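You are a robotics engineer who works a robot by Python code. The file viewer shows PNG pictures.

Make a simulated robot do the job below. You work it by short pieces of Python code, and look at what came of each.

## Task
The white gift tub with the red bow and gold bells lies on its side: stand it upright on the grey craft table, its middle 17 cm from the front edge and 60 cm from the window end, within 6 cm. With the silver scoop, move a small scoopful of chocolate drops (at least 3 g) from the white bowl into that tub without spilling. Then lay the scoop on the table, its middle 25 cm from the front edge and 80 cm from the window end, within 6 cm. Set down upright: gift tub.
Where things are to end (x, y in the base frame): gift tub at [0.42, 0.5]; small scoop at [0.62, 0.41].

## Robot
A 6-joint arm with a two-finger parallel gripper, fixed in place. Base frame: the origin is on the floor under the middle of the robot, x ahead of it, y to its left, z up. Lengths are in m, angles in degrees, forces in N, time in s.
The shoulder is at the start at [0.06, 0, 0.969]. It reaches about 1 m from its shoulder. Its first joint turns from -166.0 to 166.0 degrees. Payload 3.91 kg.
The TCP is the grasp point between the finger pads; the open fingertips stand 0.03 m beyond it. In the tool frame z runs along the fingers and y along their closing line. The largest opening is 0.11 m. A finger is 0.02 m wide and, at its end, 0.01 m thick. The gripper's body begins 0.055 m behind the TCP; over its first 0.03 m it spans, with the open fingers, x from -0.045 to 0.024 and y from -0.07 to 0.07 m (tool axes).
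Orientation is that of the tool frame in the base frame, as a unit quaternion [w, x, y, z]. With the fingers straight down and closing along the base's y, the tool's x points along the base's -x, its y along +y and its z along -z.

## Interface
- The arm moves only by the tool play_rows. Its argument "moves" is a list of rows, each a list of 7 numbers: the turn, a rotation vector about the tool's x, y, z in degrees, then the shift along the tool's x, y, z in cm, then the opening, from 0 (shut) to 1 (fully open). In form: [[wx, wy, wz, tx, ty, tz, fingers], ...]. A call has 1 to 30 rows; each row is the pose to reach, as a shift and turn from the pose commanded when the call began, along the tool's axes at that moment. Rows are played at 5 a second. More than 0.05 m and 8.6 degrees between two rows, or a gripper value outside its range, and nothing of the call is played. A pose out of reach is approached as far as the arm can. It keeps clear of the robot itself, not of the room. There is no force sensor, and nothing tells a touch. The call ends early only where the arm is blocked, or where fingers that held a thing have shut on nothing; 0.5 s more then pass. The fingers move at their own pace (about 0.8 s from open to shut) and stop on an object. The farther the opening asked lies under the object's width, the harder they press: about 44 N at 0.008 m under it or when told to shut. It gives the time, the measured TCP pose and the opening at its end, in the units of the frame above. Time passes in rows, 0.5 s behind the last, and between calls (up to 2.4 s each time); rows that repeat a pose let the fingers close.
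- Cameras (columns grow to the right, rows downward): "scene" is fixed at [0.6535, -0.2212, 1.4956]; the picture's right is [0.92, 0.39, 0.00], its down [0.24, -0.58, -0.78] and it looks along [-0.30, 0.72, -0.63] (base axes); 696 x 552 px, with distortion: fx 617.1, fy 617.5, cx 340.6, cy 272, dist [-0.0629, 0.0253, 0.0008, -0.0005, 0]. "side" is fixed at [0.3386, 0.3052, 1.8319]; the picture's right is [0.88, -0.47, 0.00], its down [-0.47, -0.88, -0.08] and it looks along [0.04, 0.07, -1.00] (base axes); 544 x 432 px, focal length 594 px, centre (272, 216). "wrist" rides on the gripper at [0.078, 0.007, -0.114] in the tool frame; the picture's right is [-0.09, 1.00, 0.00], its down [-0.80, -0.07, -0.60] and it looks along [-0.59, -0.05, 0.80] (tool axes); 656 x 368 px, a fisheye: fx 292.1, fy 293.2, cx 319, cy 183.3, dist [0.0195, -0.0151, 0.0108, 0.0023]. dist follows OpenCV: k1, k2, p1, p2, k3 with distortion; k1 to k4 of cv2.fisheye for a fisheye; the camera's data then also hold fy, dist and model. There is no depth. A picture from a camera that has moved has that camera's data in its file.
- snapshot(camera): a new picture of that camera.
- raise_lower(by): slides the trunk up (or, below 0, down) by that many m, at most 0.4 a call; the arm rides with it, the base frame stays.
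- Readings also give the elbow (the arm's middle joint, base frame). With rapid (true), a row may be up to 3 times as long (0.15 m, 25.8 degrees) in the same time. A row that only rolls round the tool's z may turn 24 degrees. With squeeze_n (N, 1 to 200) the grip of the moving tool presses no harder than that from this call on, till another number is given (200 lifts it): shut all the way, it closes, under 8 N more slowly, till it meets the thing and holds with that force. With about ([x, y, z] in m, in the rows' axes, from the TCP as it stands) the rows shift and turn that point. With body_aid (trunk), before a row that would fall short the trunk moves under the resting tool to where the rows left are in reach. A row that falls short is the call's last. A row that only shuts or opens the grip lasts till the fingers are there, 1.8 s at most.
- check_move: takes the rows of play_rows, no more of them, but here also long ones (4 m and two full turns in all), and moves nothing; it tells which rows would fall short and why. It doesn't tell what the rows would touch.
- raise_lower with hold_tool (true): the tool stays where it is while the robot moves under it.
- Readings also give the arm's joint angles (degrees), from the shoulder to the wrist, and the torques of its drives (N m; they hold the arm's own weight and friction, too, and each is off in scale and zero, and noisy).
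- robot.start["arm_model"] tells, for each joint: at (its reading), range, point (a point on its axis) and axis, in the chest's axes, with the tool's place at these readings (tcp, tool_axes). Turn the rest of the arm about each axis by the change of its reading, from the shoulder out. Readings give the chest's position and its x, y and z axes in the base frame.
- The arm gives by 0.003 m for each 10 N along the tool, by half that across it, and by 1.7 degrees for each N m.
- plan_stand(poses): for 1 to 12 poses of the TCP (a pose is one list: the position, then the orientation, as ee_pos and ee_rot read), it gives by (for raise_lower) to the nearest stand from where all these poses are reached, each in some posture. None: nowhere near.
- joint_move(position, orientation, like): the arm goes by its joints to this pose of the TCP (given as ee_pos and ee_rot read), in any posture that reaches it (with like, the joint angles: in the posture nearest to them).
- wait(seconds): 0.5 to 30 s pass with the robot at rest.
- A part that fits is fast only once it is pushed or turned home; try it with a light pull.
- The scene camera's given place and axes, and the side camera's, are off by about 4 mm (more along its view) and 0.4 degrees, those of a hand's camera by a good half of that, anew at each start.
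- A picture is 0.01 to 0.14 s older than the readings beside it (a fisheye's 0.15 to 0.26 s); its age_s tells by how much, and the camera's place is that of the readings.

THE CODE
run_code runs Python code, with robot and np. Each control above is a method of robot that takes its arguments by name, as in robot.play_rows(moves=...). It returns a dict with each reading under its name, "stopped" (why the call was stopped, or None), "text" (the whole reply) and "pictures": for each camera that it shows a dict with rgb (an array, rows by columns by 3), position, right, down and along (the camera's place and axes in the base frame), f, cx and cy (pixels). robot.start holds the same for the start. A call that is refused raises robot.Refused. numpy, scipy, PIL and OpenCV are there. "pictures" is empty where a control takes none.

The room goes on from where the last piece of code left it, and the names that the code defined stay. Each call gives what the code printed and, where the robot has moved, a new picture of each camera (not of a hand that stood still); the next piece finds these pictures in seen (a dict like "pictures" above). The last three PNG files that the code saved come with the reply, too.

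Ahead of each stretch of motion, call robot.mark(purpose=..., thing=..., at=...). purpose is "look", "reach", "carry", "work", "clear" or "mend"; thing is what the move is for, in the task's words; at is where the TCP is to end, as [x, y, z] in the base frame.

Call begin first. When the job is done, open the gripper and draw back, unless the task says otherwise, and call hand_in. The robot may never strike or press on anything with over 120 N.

Request:
begin()

```text
The code runs in /workdir/runs/start0.
clock: 0.0
ee_pos: [-0.0105, 0.3595, 1.0175]
ee_rot: [0.0, 0.0, 1.0, -0.001]
opening: 0.1099
joint angles: [-111.3, 12.1, 0.0, 99.0, 0.0, 68.8, 111.2]
joint torques: [0.08, -11.34, 0.03, -7.62, -0.96, -0.06, -0.06]
elbow: [0.044, 0.0402, 1.3988]
trunk travel left (down, up): [-0.384, 0.156]
chest position: [-0.0004, 0.0003, 0.9688]
chest axes: [[1.0, 0.0004, 0.0008], [-0.0004, 1.0, -0.0009], [-0.0008, 0.0009, 1.0]]
at 0 s; pictures: scene, wrist, side
```

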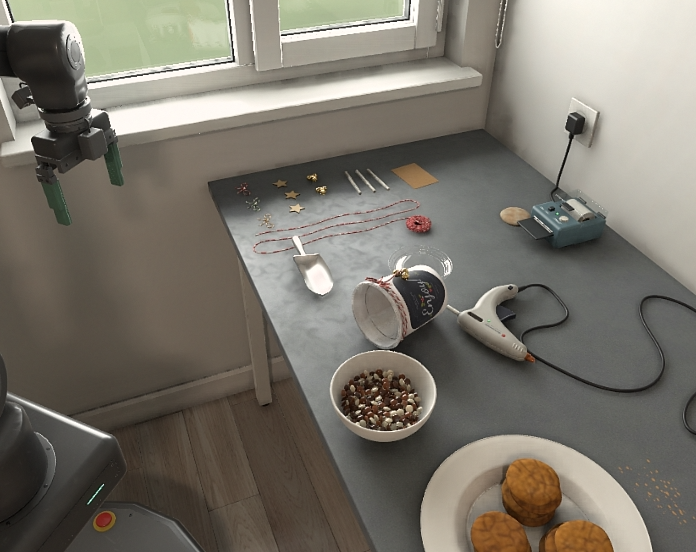

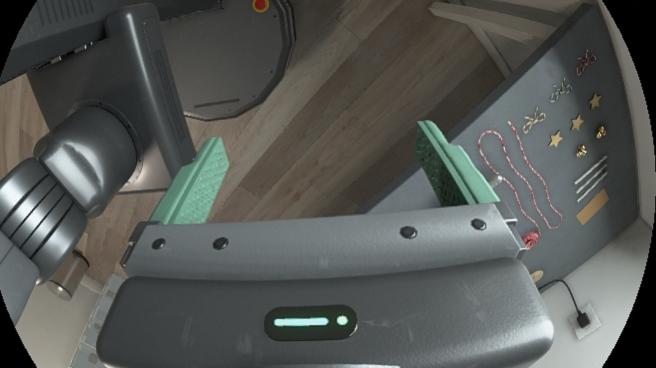

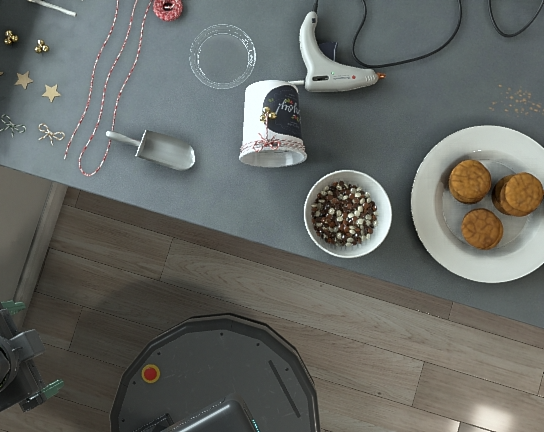

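```python
import cv2, json
from PIL import Image
s=robot.start
for k,v in s.items():
    if k!='pictures': print(k, v)
for c,p in s['pictures'].items():
    print(c,{k:v for k,v in p.items() if k!='rgb'})
def crop(p,box,scale,name):
    im=Image.fromarray(p['rgb']).crop(box)
    im=im.resize((int(im.width*scale),int(im.height*scale)),Image.BICUBIC); im.save(name)
P0=s['pictures']
crop(P0['scene'],(270,210,500,460),4,'a.png')
crop(P0['side'],(90,0,410,280),3.5,'b.png')
```

```text
stopped None
text clock: 0.0
ee_pos: [-0.0105, 0.3595, 1.0175]
ee_rot: [0.0, 0.0, 1.0, -0.001]
opening: 0.1099
joint angles: [-111.3, 12.1, 0.0, 99.0, 0.0, 68.8, 111.2]
joint torques: [0.08, -11.34, 0.03, -7.62, -0.96, -0.06, -0.06]
elbow: [0.044, 0.0402, 1.3988]
trunk travel left (down, up): [-0.384, 0.156]
chest position: [-0.0004, 0.0003, 0.9688]
chest axes: [[1.0, 0.0004, 0.0008], [-0.0004, 1.0, -0.0009], [-0.0008, 0.0009, 1.0]]
clock 0.0
ee_pos [-0.0105, 0.3595, 1.0175]
ee_rot [0.0, 0.0, 1.0, -0.001]
opening 0.1099
joint angles [-111.3, 12.1, 0.0, 99.0, 0.0, 68.8, 111.2]
joint torques [0.08, -11.34, 0.03, -7.62, -0.96, -0.06, -0.06]
elbow [0.044, 0.0402, 1.3988]
trunk travel left (down, up) [-0.384, 0.156]
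chest position [-0.0004, 0.0003, 0.9688]
chest axes [[1.0, 0.0004, 0.0008], [-0.0004, 1.0, -0.0009], [-0.0008, 0.0009, 1.0]]
arm_model {'at': [-111.25, 12.13, 0.0, 99.03, 0.0, 68.85, 111.23], 'range': [[-164.0, 164.0], [-84.0, 118.0], [0.0, 0.0], [2.0, 152.0], [-164.0, 164.0], [-115.0, 115.0], [-172.0, 172.0]], 'point': [[0.0606, -0.0007, -0.1799], [0.0607, -0.0009, 0.0001], [0.051, 0.0242, 0.1262], [0.0461, 0.0373, 0.431], [0.0136, 0.1207, 0.3429], [-0.0086, 0.3572, 0.2548], [-0.0086, 0.3573, 0.1848]], 'axis': [[-0.0008, 0.0009, -1.0], [-0.932, -0.3625, 0.0004], [0.0, 0.0, 0.0], [-0.932, -0.3625, 0.0004], [-0.3383, 0.8695, -0.3598], [-0.932, -0.3625, 0.0004], [-0.0008, 0.0009, -1.0]], 'slides': [False, False, False, False, False, False, False], 'tcp': [-0.0087, 0.3574, 0.0498], 'tool_axes': [[-1.0, -0.0005, 0.0008], [-0.0005, 1.0, 0.0009], [-0.0008, 0.0009, -1.0]]}
scene {'position': array([ 0.6535, -0.2212,  1.4956]), 'right': array([0.9215, 0.3884, 0.    ]), 'down': array([ 0.243 , -0.5765, -0.7801]), 'along': array([-0.303 ,  0.7188, -0.6257]), 'f': 617.1, 'cx': 340.6, 'cy': 272.0, 'fy': 617.5, 'dist': array([-0.0629,  0.0253,  0.0008, -0.0005,  0.    ]), 'model': 'radial', 'age_s': 0.09}
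wrist {'position': array([-0.0884,  0.3651,  1.1322]), 'right': array([ 0.0871,  0.9962, -0.    ]), 'down': array([ 0.8009, -0.07  ,  0.5948]), 'along': array([ 0.5925, -0.0519, -0.8039]), 'f': 292.1, 'cx': 319.0, 'cy': 183.3, 'fy': 293.2, 'dist': array([ 0.0195, -0.0151,  0.0108,  0.0023]), 'model': 'fisheye', 'age_s': 0.191}
side {'position': array([0.3386, 0.3052, 1.8319]), 'right': array([ 0.883 , -0.4694,  0.    ]), 'down': array([-0.4679, -0.8803, -0.0782]), 'along': array([ 0.0367,  0.0691, -0.9969]), 'f': 593.5, 'cx': 272.0, 'cy': 216.0, 'age_s': 0.108}
at 0 s; pictures: a.png, b.png
```

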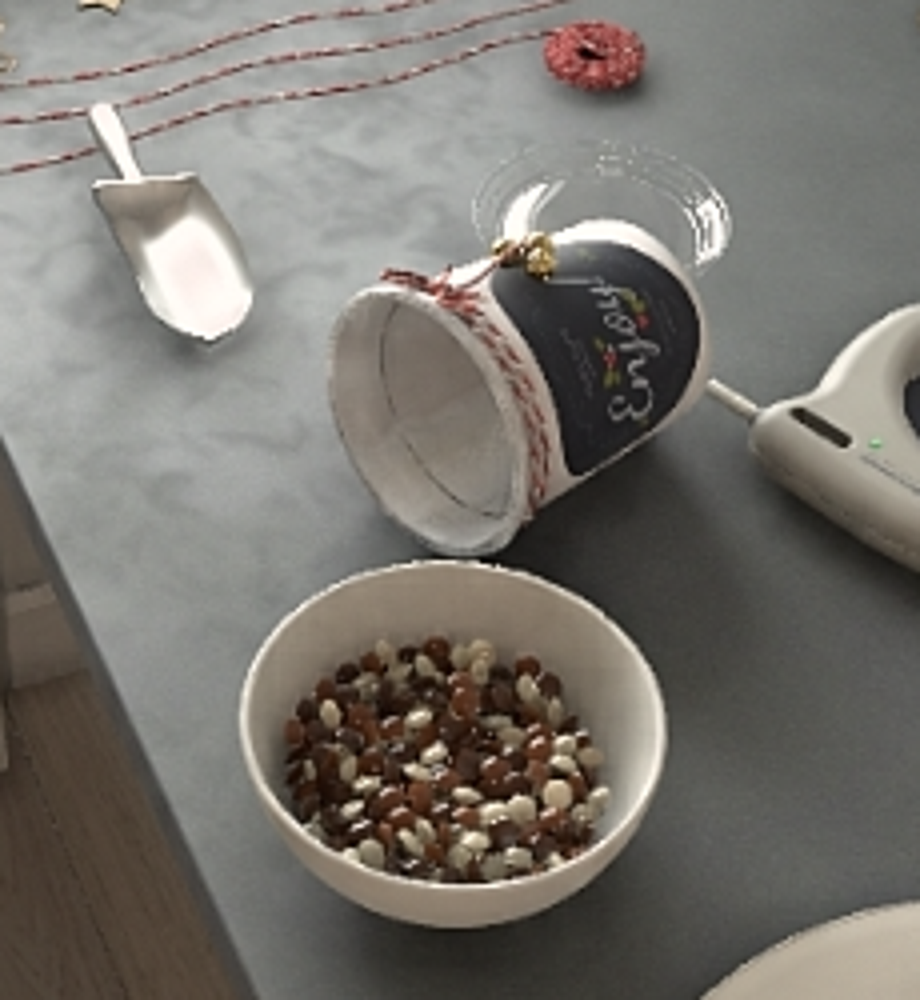

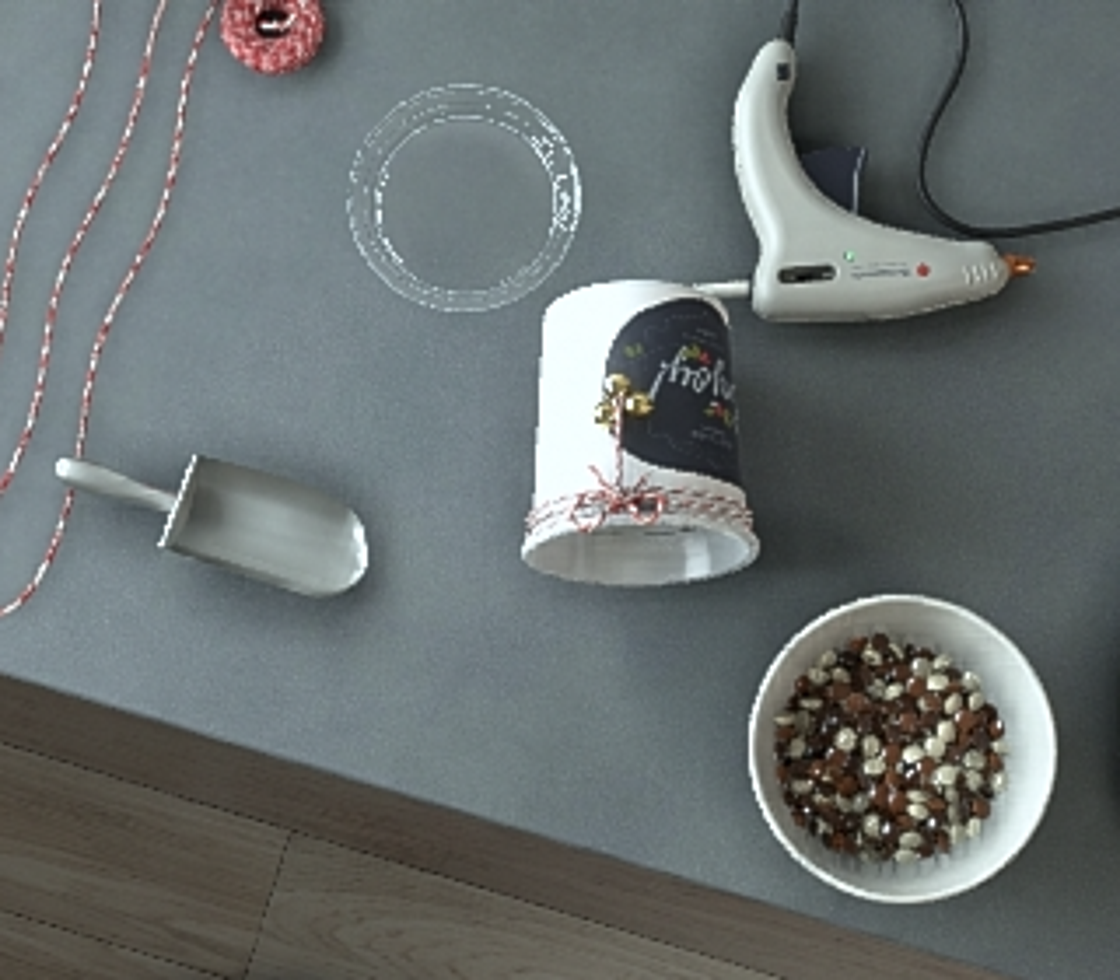

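```python
from scipy.spatial.transform import Rotation as Rot, Slerp
from scipy.optimize import least_squares
np.set_printoptions(precision=4,suppress=True,linewidth=150)
def Kof(p): return np.array([[p['f'],0,p['cx']],[0,p.get('fy',p['f']),p['cy']],[0,0,1.]])
def Rof(p): return np.array([p['right'],p['down'],p['along']],float)
def ray(p,uv):
    uv=np.array(uv,float).reshape(-1,1,2)
    m=p.get('model')
    if m=='fisheye': n=cv2.fisheye.undistortPoints(uv,Kof(p),np.array(p['dist'],float))
    elif m=='radial': n=cv2.undistortPoints(uv,Kof(p),np.array(p['dist'],float))
    else: n=cv2.undistortPoints(uv,Kof(p),None)
    n=n.reshape(-1,2); d=np.c_[n,np.ones(len(n))]@Rof(p)
    d/=np.linalg.norm(d,axis=1)[:,None]
    return d if len(d)>1 else d[0]
def proj(p,X):
    X=np.array(X,float).reshape(-1,3); c=(X-np.array(p['position']))@Rof(p).T
    m=p.get('model')
    if m=='fisheye':
        r=np.hypot(c[:,0],c[:,1]); th=np.arctan2(r,c[:,2]); k=p['dist']
        td=th*(1+k[0]*th**2+k[1]*th**4+k[2]*th**6+k[3]*th**8)
        n=c[:,:2]*(td/np.maximum(r,1e-9))[:,None]
        uv=n*[p['f'],p['fy']]+[p['cx'],p['cy']]
    else:
        uv=cv2.projectPoints(c.reshape(-1,1,3),np.zeros(3),np.zeros(3),Kof(p),np.array(p['dist'],float) if m else None)[0].reshape(-1,2)
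    return uv
def onz(p,uv,z):
    d=ray(p,uv); o=np.array(p['position'])
    return o+d*((z-o[2])/d[...,2])[...,None]
def tri(*obs):
    A=np.zeros((3,3));b=np.zeros(3)
    for p,uv in obs:
        d=ray(p,uv);M=np.eye(3)-np.outer(d,d);A+=M;b+=M@np.array(p['position'])
    X=np.linalg.solve(A,b)
    return X,[np.round(proj(p,X)[0]-uv,1) for p,uv in obs]
SC=P0['scene'];SI=P0['side']
def a2(u,v): return (270+(u+.5)/4-.5,210+(v+.5)/4-.5)
def b2(u,v): return (90+(u+.5)/3.5-.5,(v+.5)/3.5-.5)
for n,a,b in [('spool',a2(593,50),b2(272,22)),('led',a2(876,443),b2(849,257)),('handle end',a2(101,107),b2(58,467)),('corner1',a2(95,184),b2(162,546)),('corner2',a2(194,175),b2(196,456)),('tip',a2(210,343),b2(366,562)),('neck',a2(132,180),b2(176,502)),('star',(296.5,208.5),(51.5,92)),('star2',(291.5,195),(24,79.5)),('bell',(321,190),(41.5,46.5)),('nozzle',(534,360),(385,76))]:
    print(n,*tri((SC,a),(SI,b)))
crop(SC,(280,225,350,305),12,'a.png')
crop(SI,(100,115,205,185),10,'b.png')
crop(SI,(225,65,320,180),9,'c.png')
```

```text
spool [0.3904 0.8068 0.7845] [array([-0.8,  0.2]), array([ 0.5, -0.8])]
led [0.5905 0.551  0.8036] [array([-0.4,  0.1]), array([ 0.2, -0.3])]
handle end [0.1893 0.645  0.7992] [array([-1.3,  0.2]), array([ 0.7, -1.2])]
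corner1 [0.2175 0.5829 0.804 ] [array([-1.1,  0.2]), array([ 0.6, -1. ])]
corner2 [0.2521 0.6181 0.7949] [array([-0.8,  0.1]), array([ 0.4, -0.7])]
tip [0.3006 0.5328 0.7751] [array([0.3, 0. ]), array([-0.2,  0.3])]
neck [0.2311 0.5996 0.799 ] [array([0.3, 0. ]), array([-0.2,  0.3])]
star [0.1324 0.7662 0.777 ] [array([-1.1,  0.2]), array([ 0.7, -1.1])]
star2 [0.0987 0.8101 0.7778] [array([-1.1,  0.2]), array([ 0.7, -1.1])]
bell [0.1542 0.8473 0.7828] [array([-0.8,  0.1]), array([ 0.5, -0.8])]
nozzle [0.6749 0.5051 0.7893] [array([-0.3,  0.1]), array([ 0.2, -0.2])]
at 0 s; pictures: a.png, b.png, c.png
```

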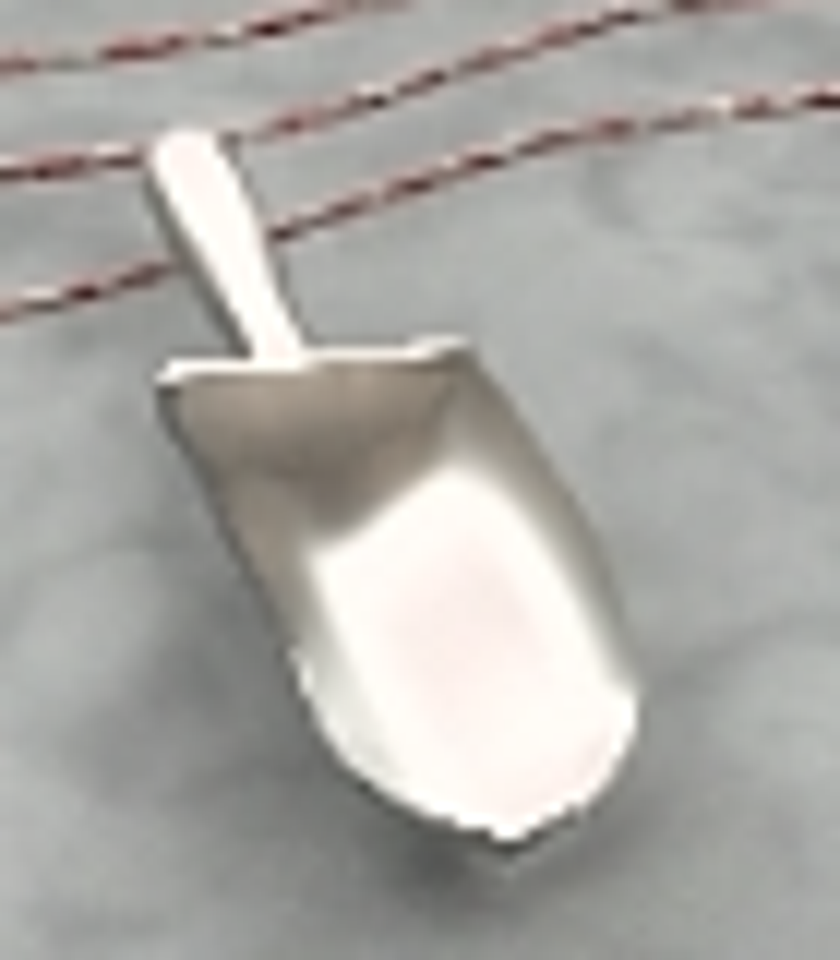

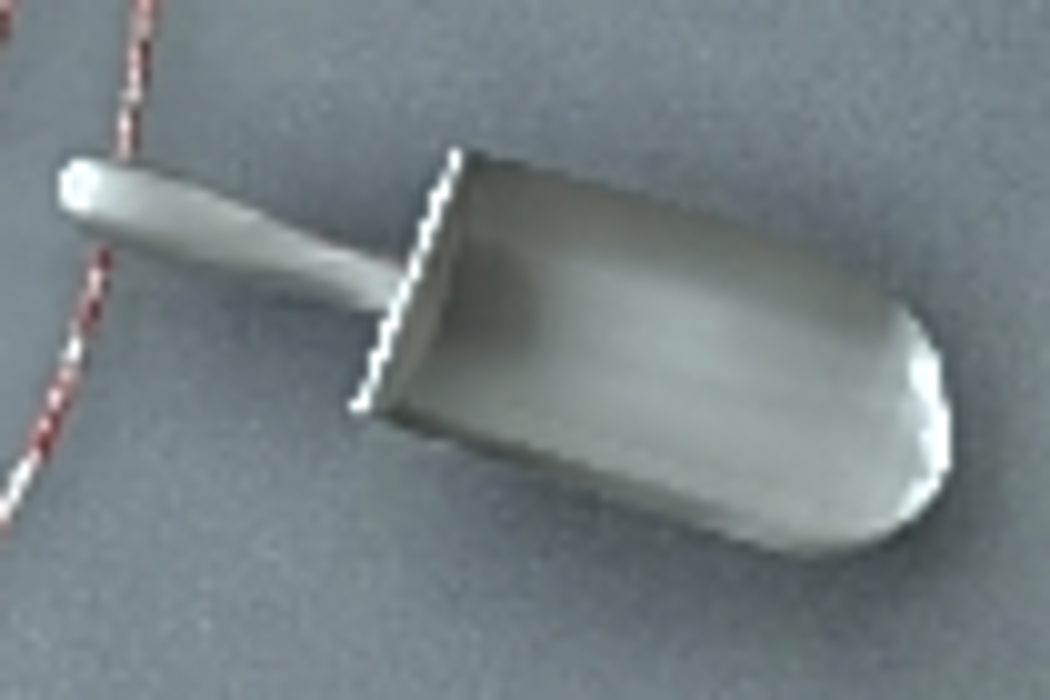

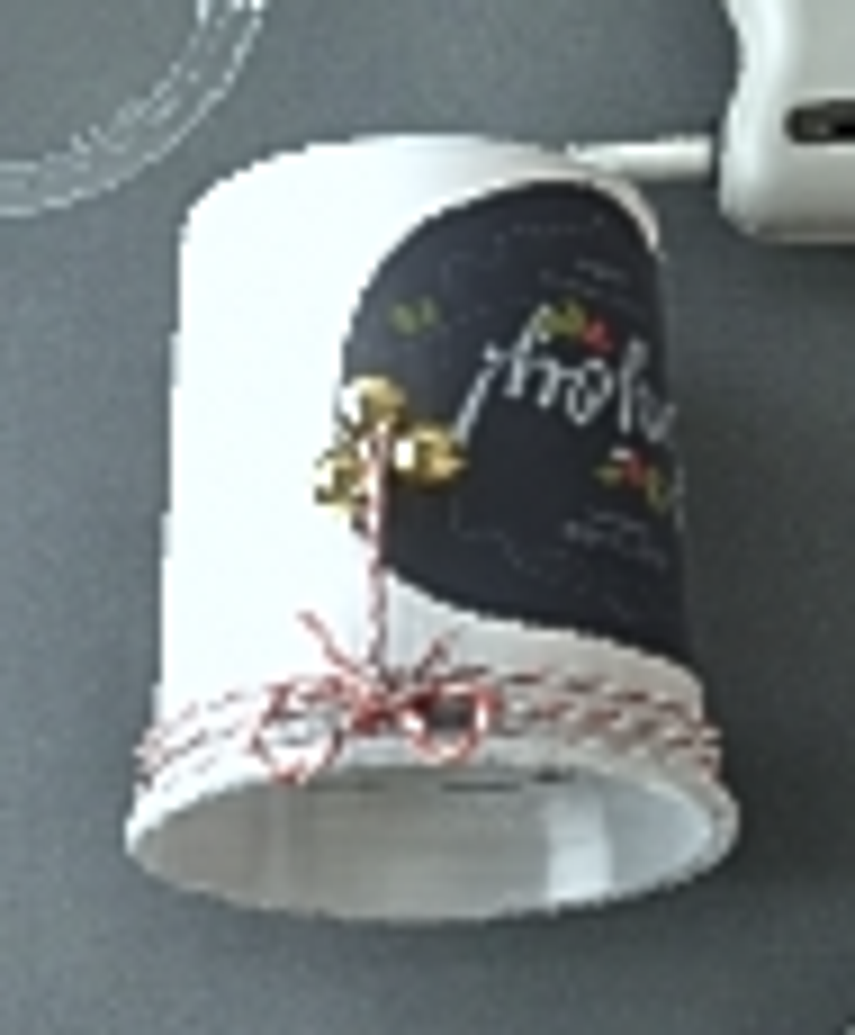

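```python
crop(SC,(345,250,460,360),9,'a.png')
crop(SC,(320,340,450,450),8,'b.png')
crop(SI,(295,160,400,265),9,'c.png')
```

```text
at 0 s; pictures: a.png, b.png, c.png
```

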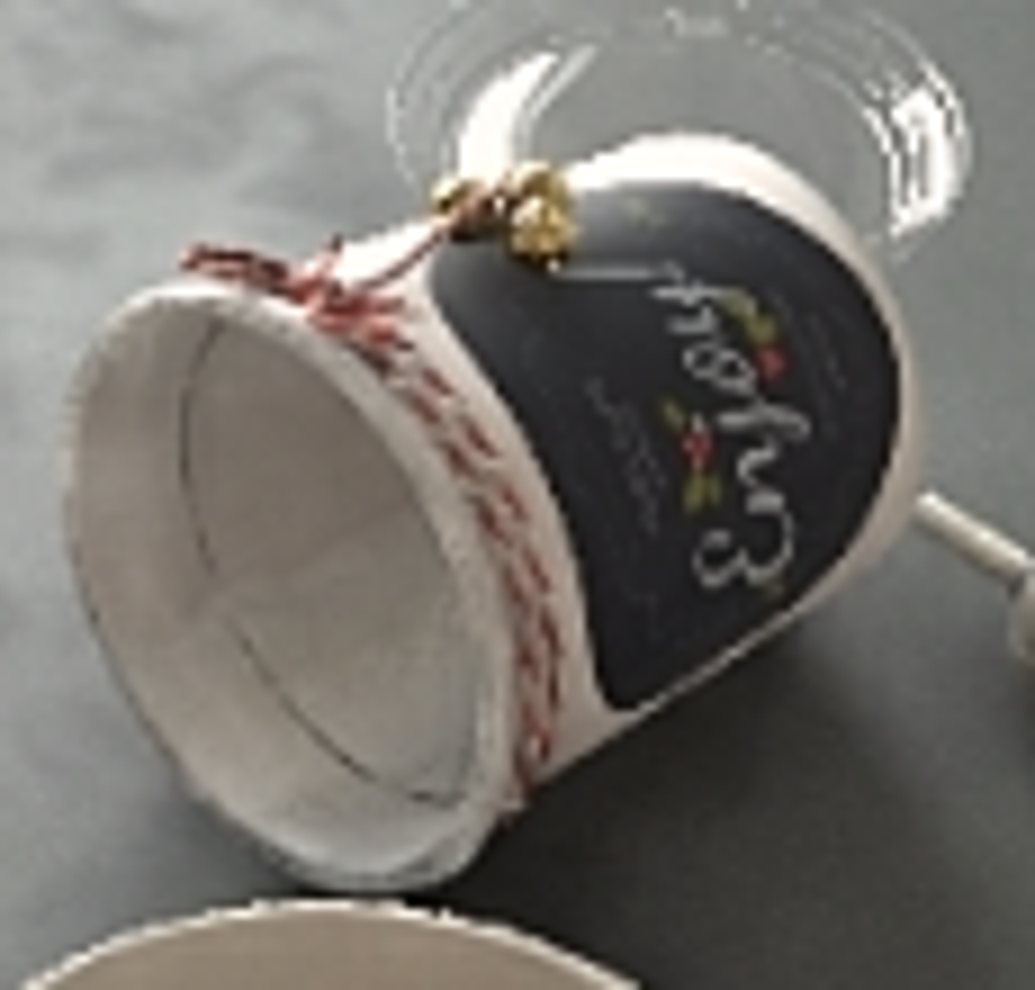

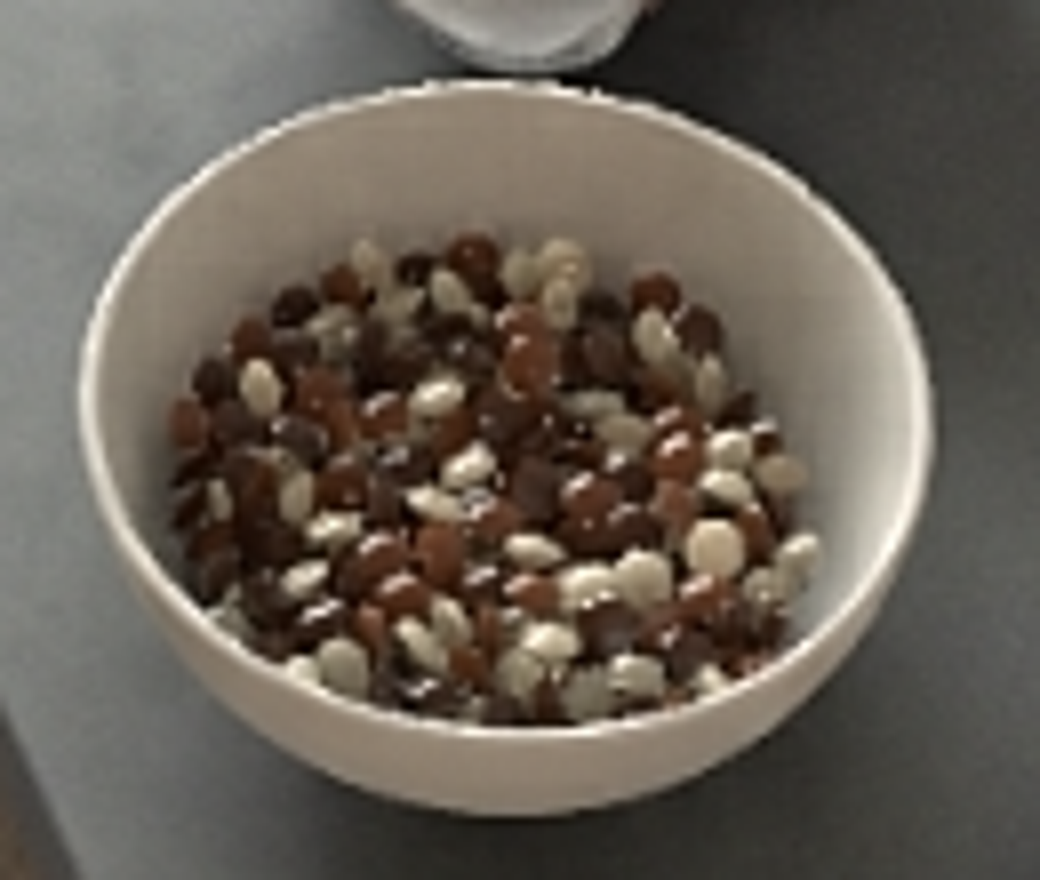

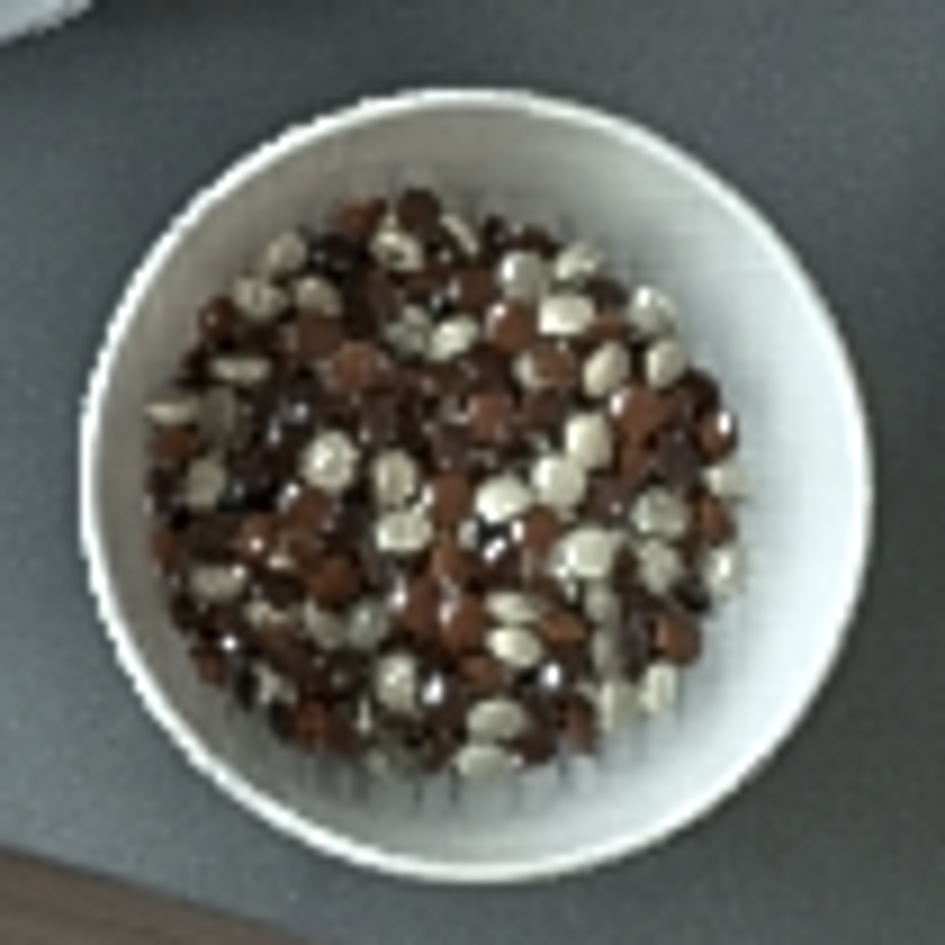

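```python
def un(pts,x0,y0,s): return (np.array(pts,float)+.5)/s-.5+[x0,y0]
def circ(c,n,r,N=720):
    n=np.array(n,float);n/=np.linalg.norm(n)
    a=np.cross(n,[1,0,0.1]);a/=np.linalg.norm(a);b=np.cross(n,a)
    t=np.linspace(0,2*np.pi,N)
    return np.array(c)+r*(np.outer(np.cos(t),a)+np.outer(np.sin(t),b))
def dpoly(pts,poly):
    a=poly[:-1];e=poly[1:]-a
    out=[]
    for q in pts:
        t=np.clip(((q-a)*e).sum(1)/((e*e).sum(1)+1e-12),0,1)
        out.append(np.linalg.norm(a+e*t[:,None]-q,axis=1).min())
    return np.array(out)
def dirv(az,el): az,el=np.radians([az,el]); return np.array([np.cos(az)*np.cos(el),np.sin(az)*np.cos(el),np.sin(el)])
rimSI=un([(124,845),(440,922),(740,825),(200,892),(300,912),(600,902),(690,872),(560,748),(660,772),(190,783)],225,65,9)
rimSC=un([(63,490),(75,395),(110,320),(180,282),(250,297),(340,355),(430,455),(490,570),(513,700),(497,810),(450,875),(380,893),(290,866),(190,782),(110,650)],345,250,9)
botSI=un([(185,215),(230,175),(310,145),(420,133),(520,142),(600,167),(650,210)],225,65,9)
botSC=un([(640,137),(690,130),(760,150),(830,205),(890,290),(925,390),(925,480),(890,555)],345,250,9)
def f(x):
    c=x[:3];n=dirv(x[3],x[4]);R,r,h=x[5:8]
    C1=circ(c,n,R);C2=circ(c-n*h,n,r)
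    return np.r_[dpoly(rimSI,proj(SI,C1)),dpoly(rimSC,proj(SC,C1)),dpoly(botSI,proj(SI,C2)),dpoly(botSC,proj(SC,C2))]
r=least_squares(f,[.43,.46,.83,-118,7,.056,.045,.11],x_scale=[.01,.01,.01,5,5,.01,.01,.01])
print(r.x,np.round(r.fun,1)); TUB=r.x
c=TUB[:3];n=dirv(TUB[3],TUB[4]);print('bottom',c-n*TUB[7],'low',circ(c,n,TUB[5])[:,2].min(),circ(c-n*TUB[7],n,TUB[6])[:,2].min())
bSI=un([(78,490),(470,87),(873,490),(480,884),(190,212),(760,207),(760,765),(196,770)],295,160,9)
bSC=un([(79,400),(500,80),(935,430),(530,742),(200,172),(800,178),(820,640),(210,633)],320,340,8)
def f(x):
    C1=circ(x[:3],[0,0,1],x[3])
    return np.r_[dpoly(bSI,proj(SI,C1)),dpoly(bSC,proj(SC,C1))]
r=least_squares(f,[.48,.31,.84,.07]);print('bowl',r.x,np.round(r.fun,1));BOWL=r.x
for a,b in [((437,395),(328,461)),((468,466),(394,477)),((435,503),(402,531)),((533,550),(502,498)),((715,548),(565,314)),((730,447),(453,340)),((260,385),(205,482)),((550,640),(585,553)),((588,585),(558,480)),((645,575),(590,440)),((335,528),(398,683)),((305,578),(495,718))]:
    print(tri((SC,un(a,320,340,8)),(SI,un(b,295,160,9))))
print('edge',onz(SI,[(0,165),(230,232),(500,310)],.774), onz(SC,[(208,182),(290,367),(373,551),(484,129)],.774))
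print('lid',onz(SI,[(222.5,56),(189,56),(256,56)],.778),'stick',tri((SC,un((925,505),345,250,9)),(SI,un((570,158),225,65,9))))
print('plate',onz(SI,[(411,205),(490,125),(490,283),(434,149),(434,260)],.795))
print('gun',onz(SI,[(305,91),(340,92),(385,77),(312,10)],.79),'cord',onz(SI,[(353,50),(365,66),(400,63),(440,50),(461,15)],.777))
```

```text
[   0.4247    0.4626    0.8309 -116.5423    6.2833    0.0573    0.0462    0.1206] [1.4 0.9 0.1 0.5 0.5 0.6 0.3 0.3 0.9 0.1 0.5 0.9 0.3 0.4 0.2 0.4 0.1 0.6 0.3 0.4 0.4 0.2 0.6 0.8 1.1 0.3 0.2 0.3 0.1 0.2 0.6 0.9 0.  0.  0.  0.1 0.
 0.3 0.3 0.3]
bottom [0.4782 0.5698 0.8177] low 0.7739150491024873 0.7717903824589667
bowl [0.4889 0.3186 0.841  0.0737] [0.3 0.4 0.1 0.4 0.2 0.4 0.1 0.7 0.2 0.2 0.1 0.2 0.7 0.1 0.7 0.4]
(array([0.4706, 0.3362, 0.8115]), [array([-0.2,  0.1]), array([ 0.1, -0.2])])
(array([0.4805, 0.3275, 0.8063]), [array([0.2, 0. ]), array([-0.1,  0.1])])
(array([0.4774, 0.3178, 0.8054]), [array([-0.1,  0.1]), array([ 0.1, -0.1])])
(array([0.4972, 0.3143, 0.806 ]), [array([-0. ,  0.1]), array([-0., -0.])])
(array([0.5258, 0.3395, 0.7918]), [array([ 1.4, -0.2]), array([-0.7,  0.9])])
(array([0.513 , 0.3496, 0.8003]), [array([-6.4,  0.8]), array([ 3.2, -4.2])])
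(array([0.4426, 0.3407, 0.7985]), [array([ 4.8, -0.7]), array([-2.3,  3.4])])
(array([0.5064, 0.2974, 0.8054]), [array([-0. ,  0.1]), array([ 0., -0.])])
(array([0.5085, 0.3122, 0.8043]), [array([0.1, 0. ]), array([-0.1,  0.1])])
(array([0.5174, 0.3161, 0.8067]), [array([0., 0.]), array([-0.,  0.])])
(array([0.464 , 0.294 , 0.8186]), [array([-2.4,  0.4]), array([ 1.1, -1.6])])
(array([0.4708, 0.2773, 0.8288]), [array([ 1.6, -0.2]), array([-0.7,  1. ])])
edge [[-0.0116  0.6897  0.774 ]
 [ 0.2979  0.3884  0.774 ]
 [ 0.6549  0.0425  0.774 ]] [[-0.1046  0.7938  0.774 ]
 [ 0.3234  0.3574  0.774 ]
 [ 0.5485  0.1286  0.774 ]
 [ 0.4193  1.3146  0.774 ]]
lid [[0.4349 0.6784 0.778 ]
 [0.3811 0.707  0.778 ]
 [0.4888 0.6498 0.778 ]] stick (array([0.5157, 0.5772, 0.7884]), [array([-0.2,  0.1]), array([ 0.1, -0.2])])
plate [[0.6013 0.2797 0.795 ]
 [0.7942 0.3385 0.795 ]
 [0.6564 0.0962 0.795 ]
 [0.6855 0.3475 0.795 ]
 [0.5899 0.1767 0.795 ]]
gun [[0.5345 0.5479 0.79  ]
 [0.589  0.5169 0.79  ]
 [0.6733 0.5031 0.79  ]
 [0.6165 0.6737 0.79  ]] cord [[0.6503 0.577  0.777 ]
 [0.6553 0.5406 0.777 ]
 [0.7142 0.5156 0.777 ]
 [0.7903 0.5026 0.777 ]
 [0.8564 0.5419 0.777 ]]
at 0 s; pictures: none, as the robot has not moved
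```

```python
AM=s['arm_model']
def q2R(q): return Rot.from_quat([q[1],q[2],q[3],q[0]]).as_matrix()
def R2q(R): q=Rot.from_matrix(R).as_quat(); return [q[3],q[0],q[1],q[2]]
CH=np.array(s['chest position']);CA=np.array(s['chest axes']).T
def fk(q,ch=None,pts=False):
    ch=CH if ch is None else ch
    R=np.eye(3);t=np.zeros(3);J=[]
    for i in range(7):
        p=np.array(AM['point'][i]);J.append(ch+CA@(R@p+t))
        if i==2: continue
        a=np.array(AM['axis'][i]);a/=np.linalg.norm(a)
        Ri=Rot.from_rotvec(a*np.radians(q[i]-AM['at'][i])).as_matrix()
        t=t+R@(p-Ri@p);R=R@Ri
    P=ch+CA@(R@np.array(AM['tcp'])+t);RR=CA@R@np.array(AM['tool_axes']).T
    return (P,RR,J) if pts else (P,RR)
def ik(P,R,q0,ch=None):
    idx=[0,1,3,4,5,6];q0=np.array(q0,float)
    def f(x):
        q=q0.copy();q[idx]=x;p,r=fk(q,ch)
        return np.r_[(p-P)*1000,np.degrees(Rot.from_matrix(r@R.T).as_rotvec())*3,(x-q0[idx])*0.02]
    r=least_squares(f,q0[idx],method='lm');q=q0.copy();q[idx]=r.x
    return q,np.abs(r.fun[:6]).max()
def overlay(p,box,scale,name,curves=(),points=()):
    im=np.array(Image.fromarray(p['rgb']).crop(box).resize((int((box[2]-box[0])*scale),int((box[3]-box[1])*scale)),Image.BICUBIC))
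    cols=[(255,0,0),(0,255,0),(0,128,255),(255,255,0),(255,0,255),(0,255,255)]
    for i,C in enumerate(curves):
        uv=(proj(p,C)-box[:2]+.5)*scale-.5
        cv2.polylines(im,[np.round(uv*16).astype(np.int32)],False,cols[i%6],1,cv2.LINE_AA,4)
    for i,X in enumerate(points):
        uv=(proj(p,X)[0]-box[:2]+.5)*scale-.5
        cv2.circle(im,tuple(int(round(v)) for v in uv),3,cols[i%6],-1)
    Image.fromarray(im).save(name)
def fingers(P,R,op):
    out=[]
    for sg in (1,-1):
        y=sg*op/2;y2=sg*(op/2+.01)
        L=np.array([[.01,y,-.055],[.01,y,.03],[.01,y2,.03],[-.01,y2,.03],[-.01,y,.03],[.01,y,.03],[-.01,y,.03],[-.01,y,-.055]])
        out.append(P+L@R.T)
    return out
Pc=np.array(s['ee_pos']);Rc=q2R(s['ee_rot'])
print(fk(s['joint angles']))
overlay(SC,(0,60,160,240),6,'a.png',fingers(Pc,Rc,.11))
overlay(SI,(0,280,110,432),7,'b.png',fingers(Pc,Rc,.11))
overlay(P0['wrist'],(100,80,560,300),2.5,'c.png',fingers(Pc,Rc,.11))
```

```text
(array([-0.0097,  0.358 ,  1.0186]), array([[-1.    , -0.0023, -0.0007],
       [-0.0023,  1.    ,  0.0018],
       [ 0.0007,  0.0018, -1.    ]]))
at 0 s; pictures: a.png, b.png, c.png
```

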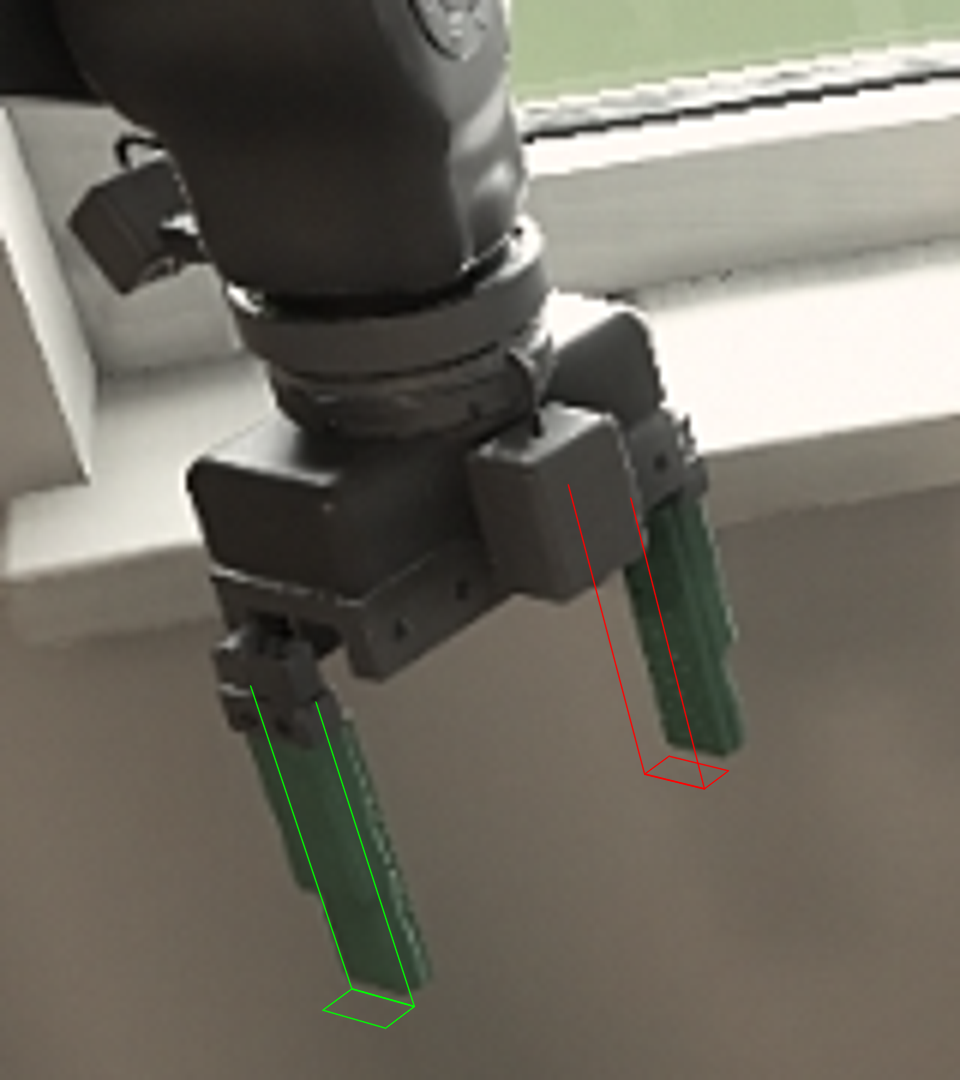

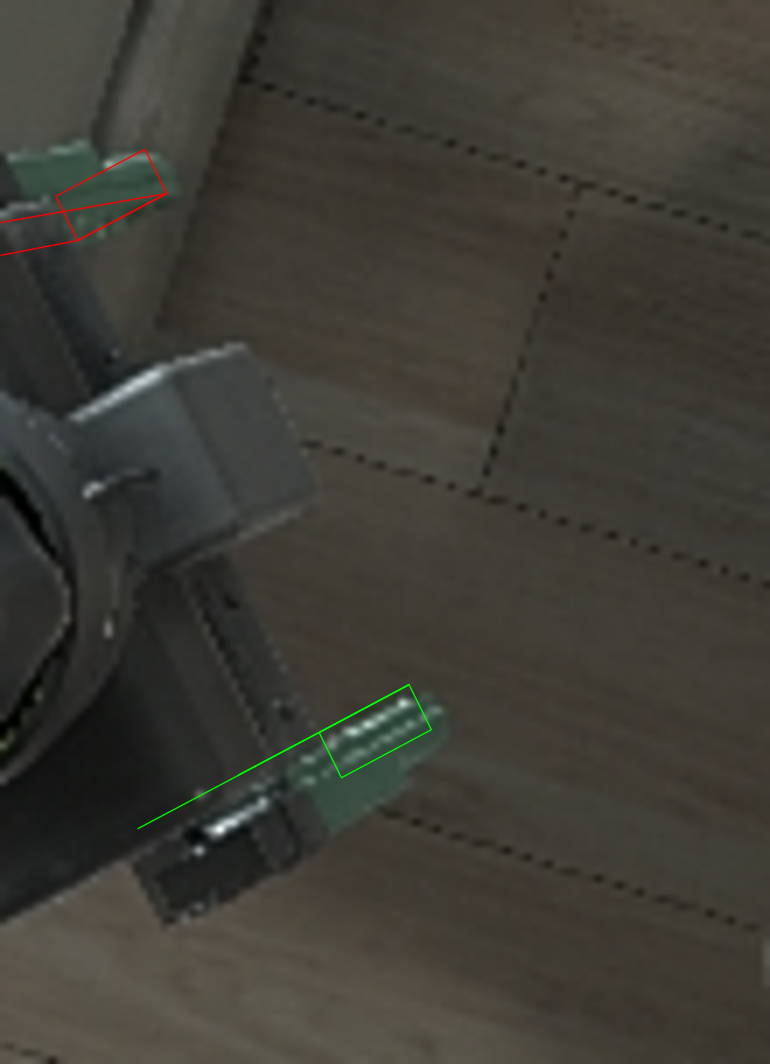

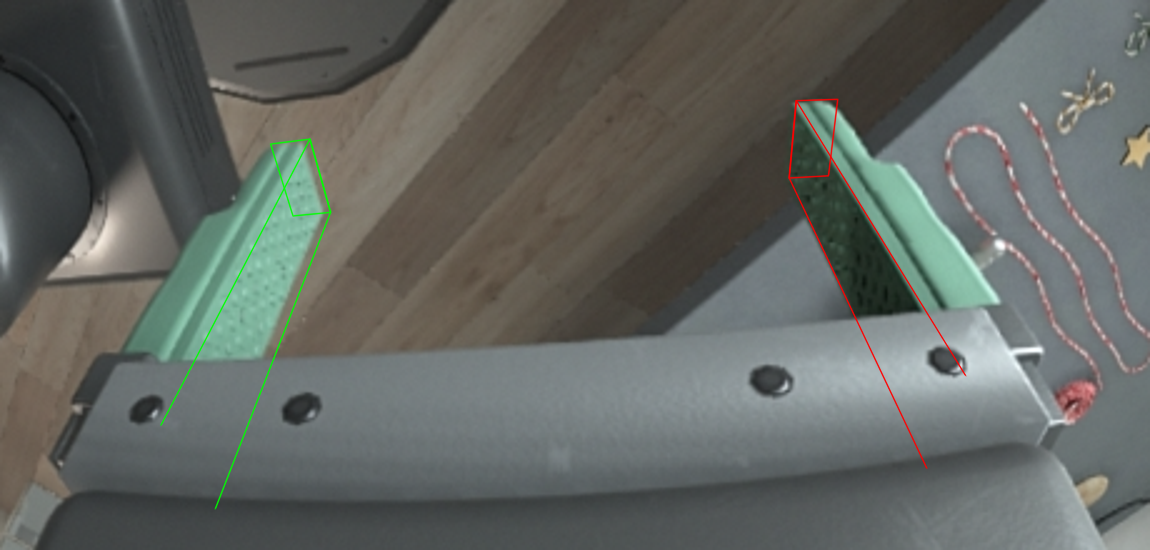

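```python
Pcmd=np.array([-0.0101,0.3588,1.018]);Rcmd=q2R([0,0,1,-0.0005])
LOG=[(s,P0)]
def rows_of(path):
    rows=[]
    for P,R,o in path:
        rows.append([float(v) for v in np.r_[np.degrees(Rot.from_matrix(Rcmd.T@R).as_rotvec()),100*Rcmd.T@(P-Pcmd),np.clip(o/0.11,0,1)]])
    return rows
def steps(path):
    pp=[(Pcmd,Rcmd,0)]+list(path)
    return max(np.linalg.norm(b[0]-a[0]) for a,b in zip(pp,pp[1:])),max(np.degrees(Rot.from_matrix(a[1].T@b[1]).magnitude()) for a,b in zip(pp,pp[1:]))
last=s
def play(path,**kw):
    global Pcmd,Rcmd,last
    r=robot.play_rows(moves=rows_of(path),**kw);last=r
    Pcmd,Rcmd=path[-1][0].copy(),path[-1][1].copy()
    print(r['text']);print('stopped',r['stopped'],'err mm',(np.array(r['ee_pos'])-Pcmd)*1000,'deg',np.degrees(Rot.from_matrix(q2R(r['ee_rot'])@Rcmd.T).as_rotvec()))
    return r
def ease(N,ramp=0.3):
    t=np.linspace(0,1,2001);v=np.minimum(1,np.minimum(t,1-t)/ramp);v=np.sin(v*np.pi/2)**1.0
    c=np.cumsum(v);c=(c-c[0])/(c[-1]-c[0])
    return np.interp(np.arange(1,N+1)/N,t,c)
def tubgrasp(c,n,theta=25,rw=0.053,ax=0.007,beta=3.0):
    a=-n;l=np.cross([0,0,1],a);l/=np.linalg.norm(l);u=np.cross(a,l)
    b,th=np.radians([beta,theta])
    g=a*np.cos(b)-l*np.sin(b);w=l*np.cos(b)+a*np.sin(b)
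    z=g*np.cos(th)-u*np.sin(th);R=np.c_[np.cross(w,z),w,z]
    return c+l*rw+g*ax+u*0.004,R
Pg,Rg=tubgrasp(TUB[:3]+[0,0,-.004],dirv(TUB[3],TUB[4]))
Ppre=Pg-0.08*Rg[:,2]
q0,_=ik(Pcmd,Rcmd,s['joint angles'])
qg,e=ik(Pg,Rg,[-57,45,0,110,0,-35,0]);qp,e2=ik(Ppre,Rg,qg)
print(Pg,Ppre,q0,qg,qp,e,e2)
body=np.array([[.115,0,-.13],[.1,0,-.1],[0,.06,.03],[0,-.06,.03],[.024,.07,-.055],[.024,-.07,-.055]])
path=[]
for t in ease(17):
    q=q0+(qp-q0)*t;P,R=fk(q);R=Rot.from_matrix(R).as_matrix();path.append((P,R,0.11+(0.04-0.11)*min(1,t*1.2)))
    print(np.round(q,1),P,(P+body@R.T)[:,2].min().round(3))
print(steps(path))
print(robot.check_move(moves=rows_of(path))['text'])
for x,z in [(.078,-.114),(.1,-.12),(.11,-.13),(.12,-.14)]: print(x,z,proj(SC,Pc+Rc@[x,-.008,z]))
```

```text
[0.3809 0.4927 0.8301] [0.347  0.4333 0.8716] [-111.2982   12.3276    0.       98.8509    0.0223   68.8849  111.3217] [-64.56    49.9765   0.     103.1233   6.9724 -31.9341  -4.0623] [-65.4038  40.3214   0.     114.6004   7.9357 -33.7883  -4.3051] 0.0036280354987976962 0.0008615909908304964
[-110.8   12.7    0.    99.     0.1   67.7  110. ] [-0.0082  0.3624  1.0149] 0.984
[-109.2   13.6    0.    99.6    0.4   64.3  106.1] [-0.0023  0.3726  1.006 ] 0.973
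[-106.8   15.1    0.   100.4    0.8   58.9  100.1] [0.0081 0.3879 0.9926] 0.957
[-103.8   16.9    0.   101.4    1.3   52.1   92.4] [0.0235 0.4062 0.9767] 0.937
[-100.4   19.     0.   102.6    1.9   44.5   83.9] [0.0433 0.4247 0.9601] 0.917
[-97.   21.1   0.  103.8   2.5  36.8  75.2] [0.0663 0.4413 0.9447] 0.897
[-93.5  23.2   0.  105.    3.1  29.1  66.5] [0.0919 0.4551 0.9307] 0.881
[-90.1  25.3   0.  106.1   3.7  21.4  57.8] [0.1198 0.4659 0.9181] 0.867
[-86.6  27.4   0.  107.3   4.3  13.7  49.1] [0.1497 0.4733 0.9071] 0.856
[-83.2  29.5   0.  108.5   4.9   5.9  40.4] [0.181  0.4771 0.8975] 0.848
[-79.7  31.6   0.  109.7   5.5  -1.8  31.7] [0.2134 0.477  0.8894] 0.843
[-76.3  33.7   0.  110.9   6.1  -9.5  23. ] [0.2463 0.4728 0.8829] 0.842
[-72.9  35.8   0.  112.    6.6 -17.1  14.5] [0.2785 0.4648 0.8778] 0.843
[-69.8  37.6   0.  113.1   7.2 -23.8   6.9] [0.3069 0.4543 0.8745] 0.847
[-67.5  39.1   0.  113.9   7.6 -29.2   0.9] [0.3288 0.4438 0.8727] 0.846
[-65.9  40.    0.  114.4   7.8 -32.6  -3. ] [0.3424 0.4361 0.8719] 0.84
[-65.4  40.3   0.  114.6   7.9 -33.8  -4.3] [0.347  0.4333 0.8716] 0.838
(np.float64(0.03382108810325848), np.float64(7.890273746248221))
every row is in reach
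0.078 -0.114 [[ 17.4791 113.393 ]]
0.1 -0.12 [[  4.8523 107.1514]]
0.11 -0.13 [[-2.5177 99.5419]]
0.12 -0.14 [[-9.9267 91.8916]]
at 0 s; pictures: scene, wrist, side
```

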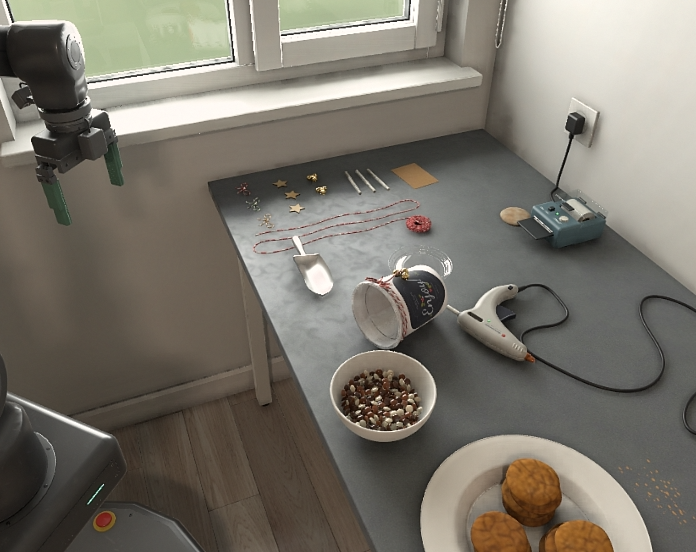

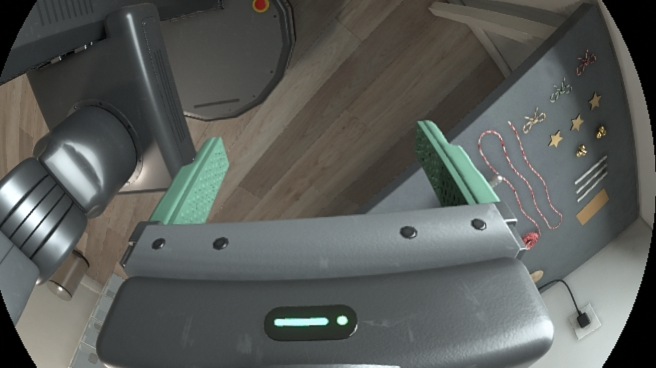

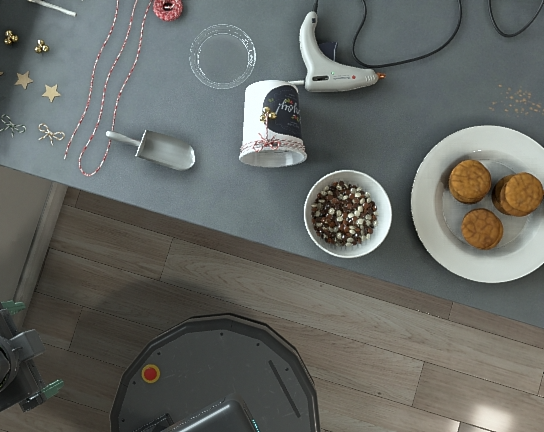

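```python
path=[];q=q0.copy()
for t in ease(17):
    ql=q0+(qp-q0)*t;Pt=Pcmd+(Ppre-Pcmd)*t;S=ql[1]+ql[3]+ql[5]
    def mk(x): return np.array([x[0],x[1],0,x[2],ql[4],S-x[1]-x[2],ql[6]])
    q=mk(least_squares(lambda x:fk(mk(x))[0]-Pt,q[[0,1,3]],xtol=1e-12,gtol=1e-14).x)
    P,R=fk(q);R=Rot.from_matrix(R).as_matrix();path.append((P,R,0.11+(0.04-0.11)*min(1,t*1.2)))
    print(np.round(q,1),P,(P+body@R.T)[:,2].min().round(3))
print(steps(path))
ck=robot.check_move(moves=rows_of(path))['text'];print(ck)
if 'every row' in ck and steps(path)[1]<8.6 and min((P+body@R.T)[:,2].min() for P,R,_ in path)>.83:
    robot.mark(purpose='reach',thing='gift tub',at=[float(v) for v in Pg])
    r=play(path)
```

```text
[-110.6   12.2    0.    99.3    0.1   67.9  110. ] [-0.006   0.3597  1.0163] 0.986
[-108.5   11.7    0.   100.7    0.4   65.   106.1] [0.006  0.3622 1.0114] 0.979
[-105.3   11.2    0.   102.8    0.8   60.4  100.1] [0.0246 0.3661 1.0038] 0.968
[-101.3   10.8    0.   105.2    1.3   54.4   92.4] [0.0482 0.371  0.9941] 0.955
[-97.   10.9   0.  107.8   1.9  47.4  83.9] [0.0745 0.3765 0.9833] 0.94
[-92.7  11.5   0.  110.1   2.5  40.1  75.2] [0.1014 0.3821 0.9723] 0.925
[-88.7  12.6   0.  112.2   3.1  32.4  66.5] [0.1283 0.3877 0.9613] 0.911
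[-84.9  14.3   0.  114.    3.7  24.5  57.8] [0.1551 0.3933 0.9503] 0.899
[-81.4  16.6   0.  115.4   4.3  16.4  49.1] [0.182  0.3989 0.9393] 0.888
[-78.2  19.4   0.  116.5   4.9   8.   40.4] [0.2088 0.4045 0.9283] 0.879
[-75.2  22.7   0.  117.2   5.5  -0.5  31.7] [0.2357 0.4101 0.9173] 0.871
[-72.5  26.5   0.  117.4   6.1  -8.9  23. ] [0.2626 0.4157 0.9062] 0.865
[-70.1  30.6   0.  117.2   6.6 -17.   14.5] [0.2889 0.4212 0.8955] 0.861
[-68.1  34.4   0.  116.4   7.2 -24.1   6.9] [0.3124 0.4261 0.8858] 0.858
[-66.6  37.6   0.  115.6   7.6 -29.4   0.9] [0.331  0.43   0.8782] 0.851
[-65.7  39.6   0.  114.9   7.8 -32.7  -3. ] [0.3429 0.4325 0.8733] 0.841
[-65.4  40.3   0.  114.6   7.9 -33.8  -4.3] [0.347  0.4333 0.8716] 0.838
(np.float64(0.0295659376370357), np.float64(8.153902344784873))
every row is in reach
clock: 3.9
ee_pos: [0.348, 0.4346, 0.8718]
ee_rot: [0.426, -0.441, 0.751, 0.245]
opening: 0.04
joint angles: [-65.1, 40.4, 0.0, 114.7, 7.2, -33.9, -4.0]
joint torques: [-0.46, -18.72, 0.11, -3.19, -0.37, -0.88, -0.11]
elbow: [0.1627, 0.2156, 1.329]
joints allow a turn about the tool's z of: [170.0, -170.0]
trunk travel left (down, up): [-0.384, 0.156]
chest position: [0.001, 0.0004, 0.9696]
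chest axes: [[1.0, 0.0, -0.0002], [0.0, 1.0, -0.0014], [0.0002, 0.0014, 1.0]]
stopped None err mm [1.0262 1.2703 0.1571] deg [ 0.068  -0.1709  0.1193]
at 4 s; pictures: scene, wrist, side
```

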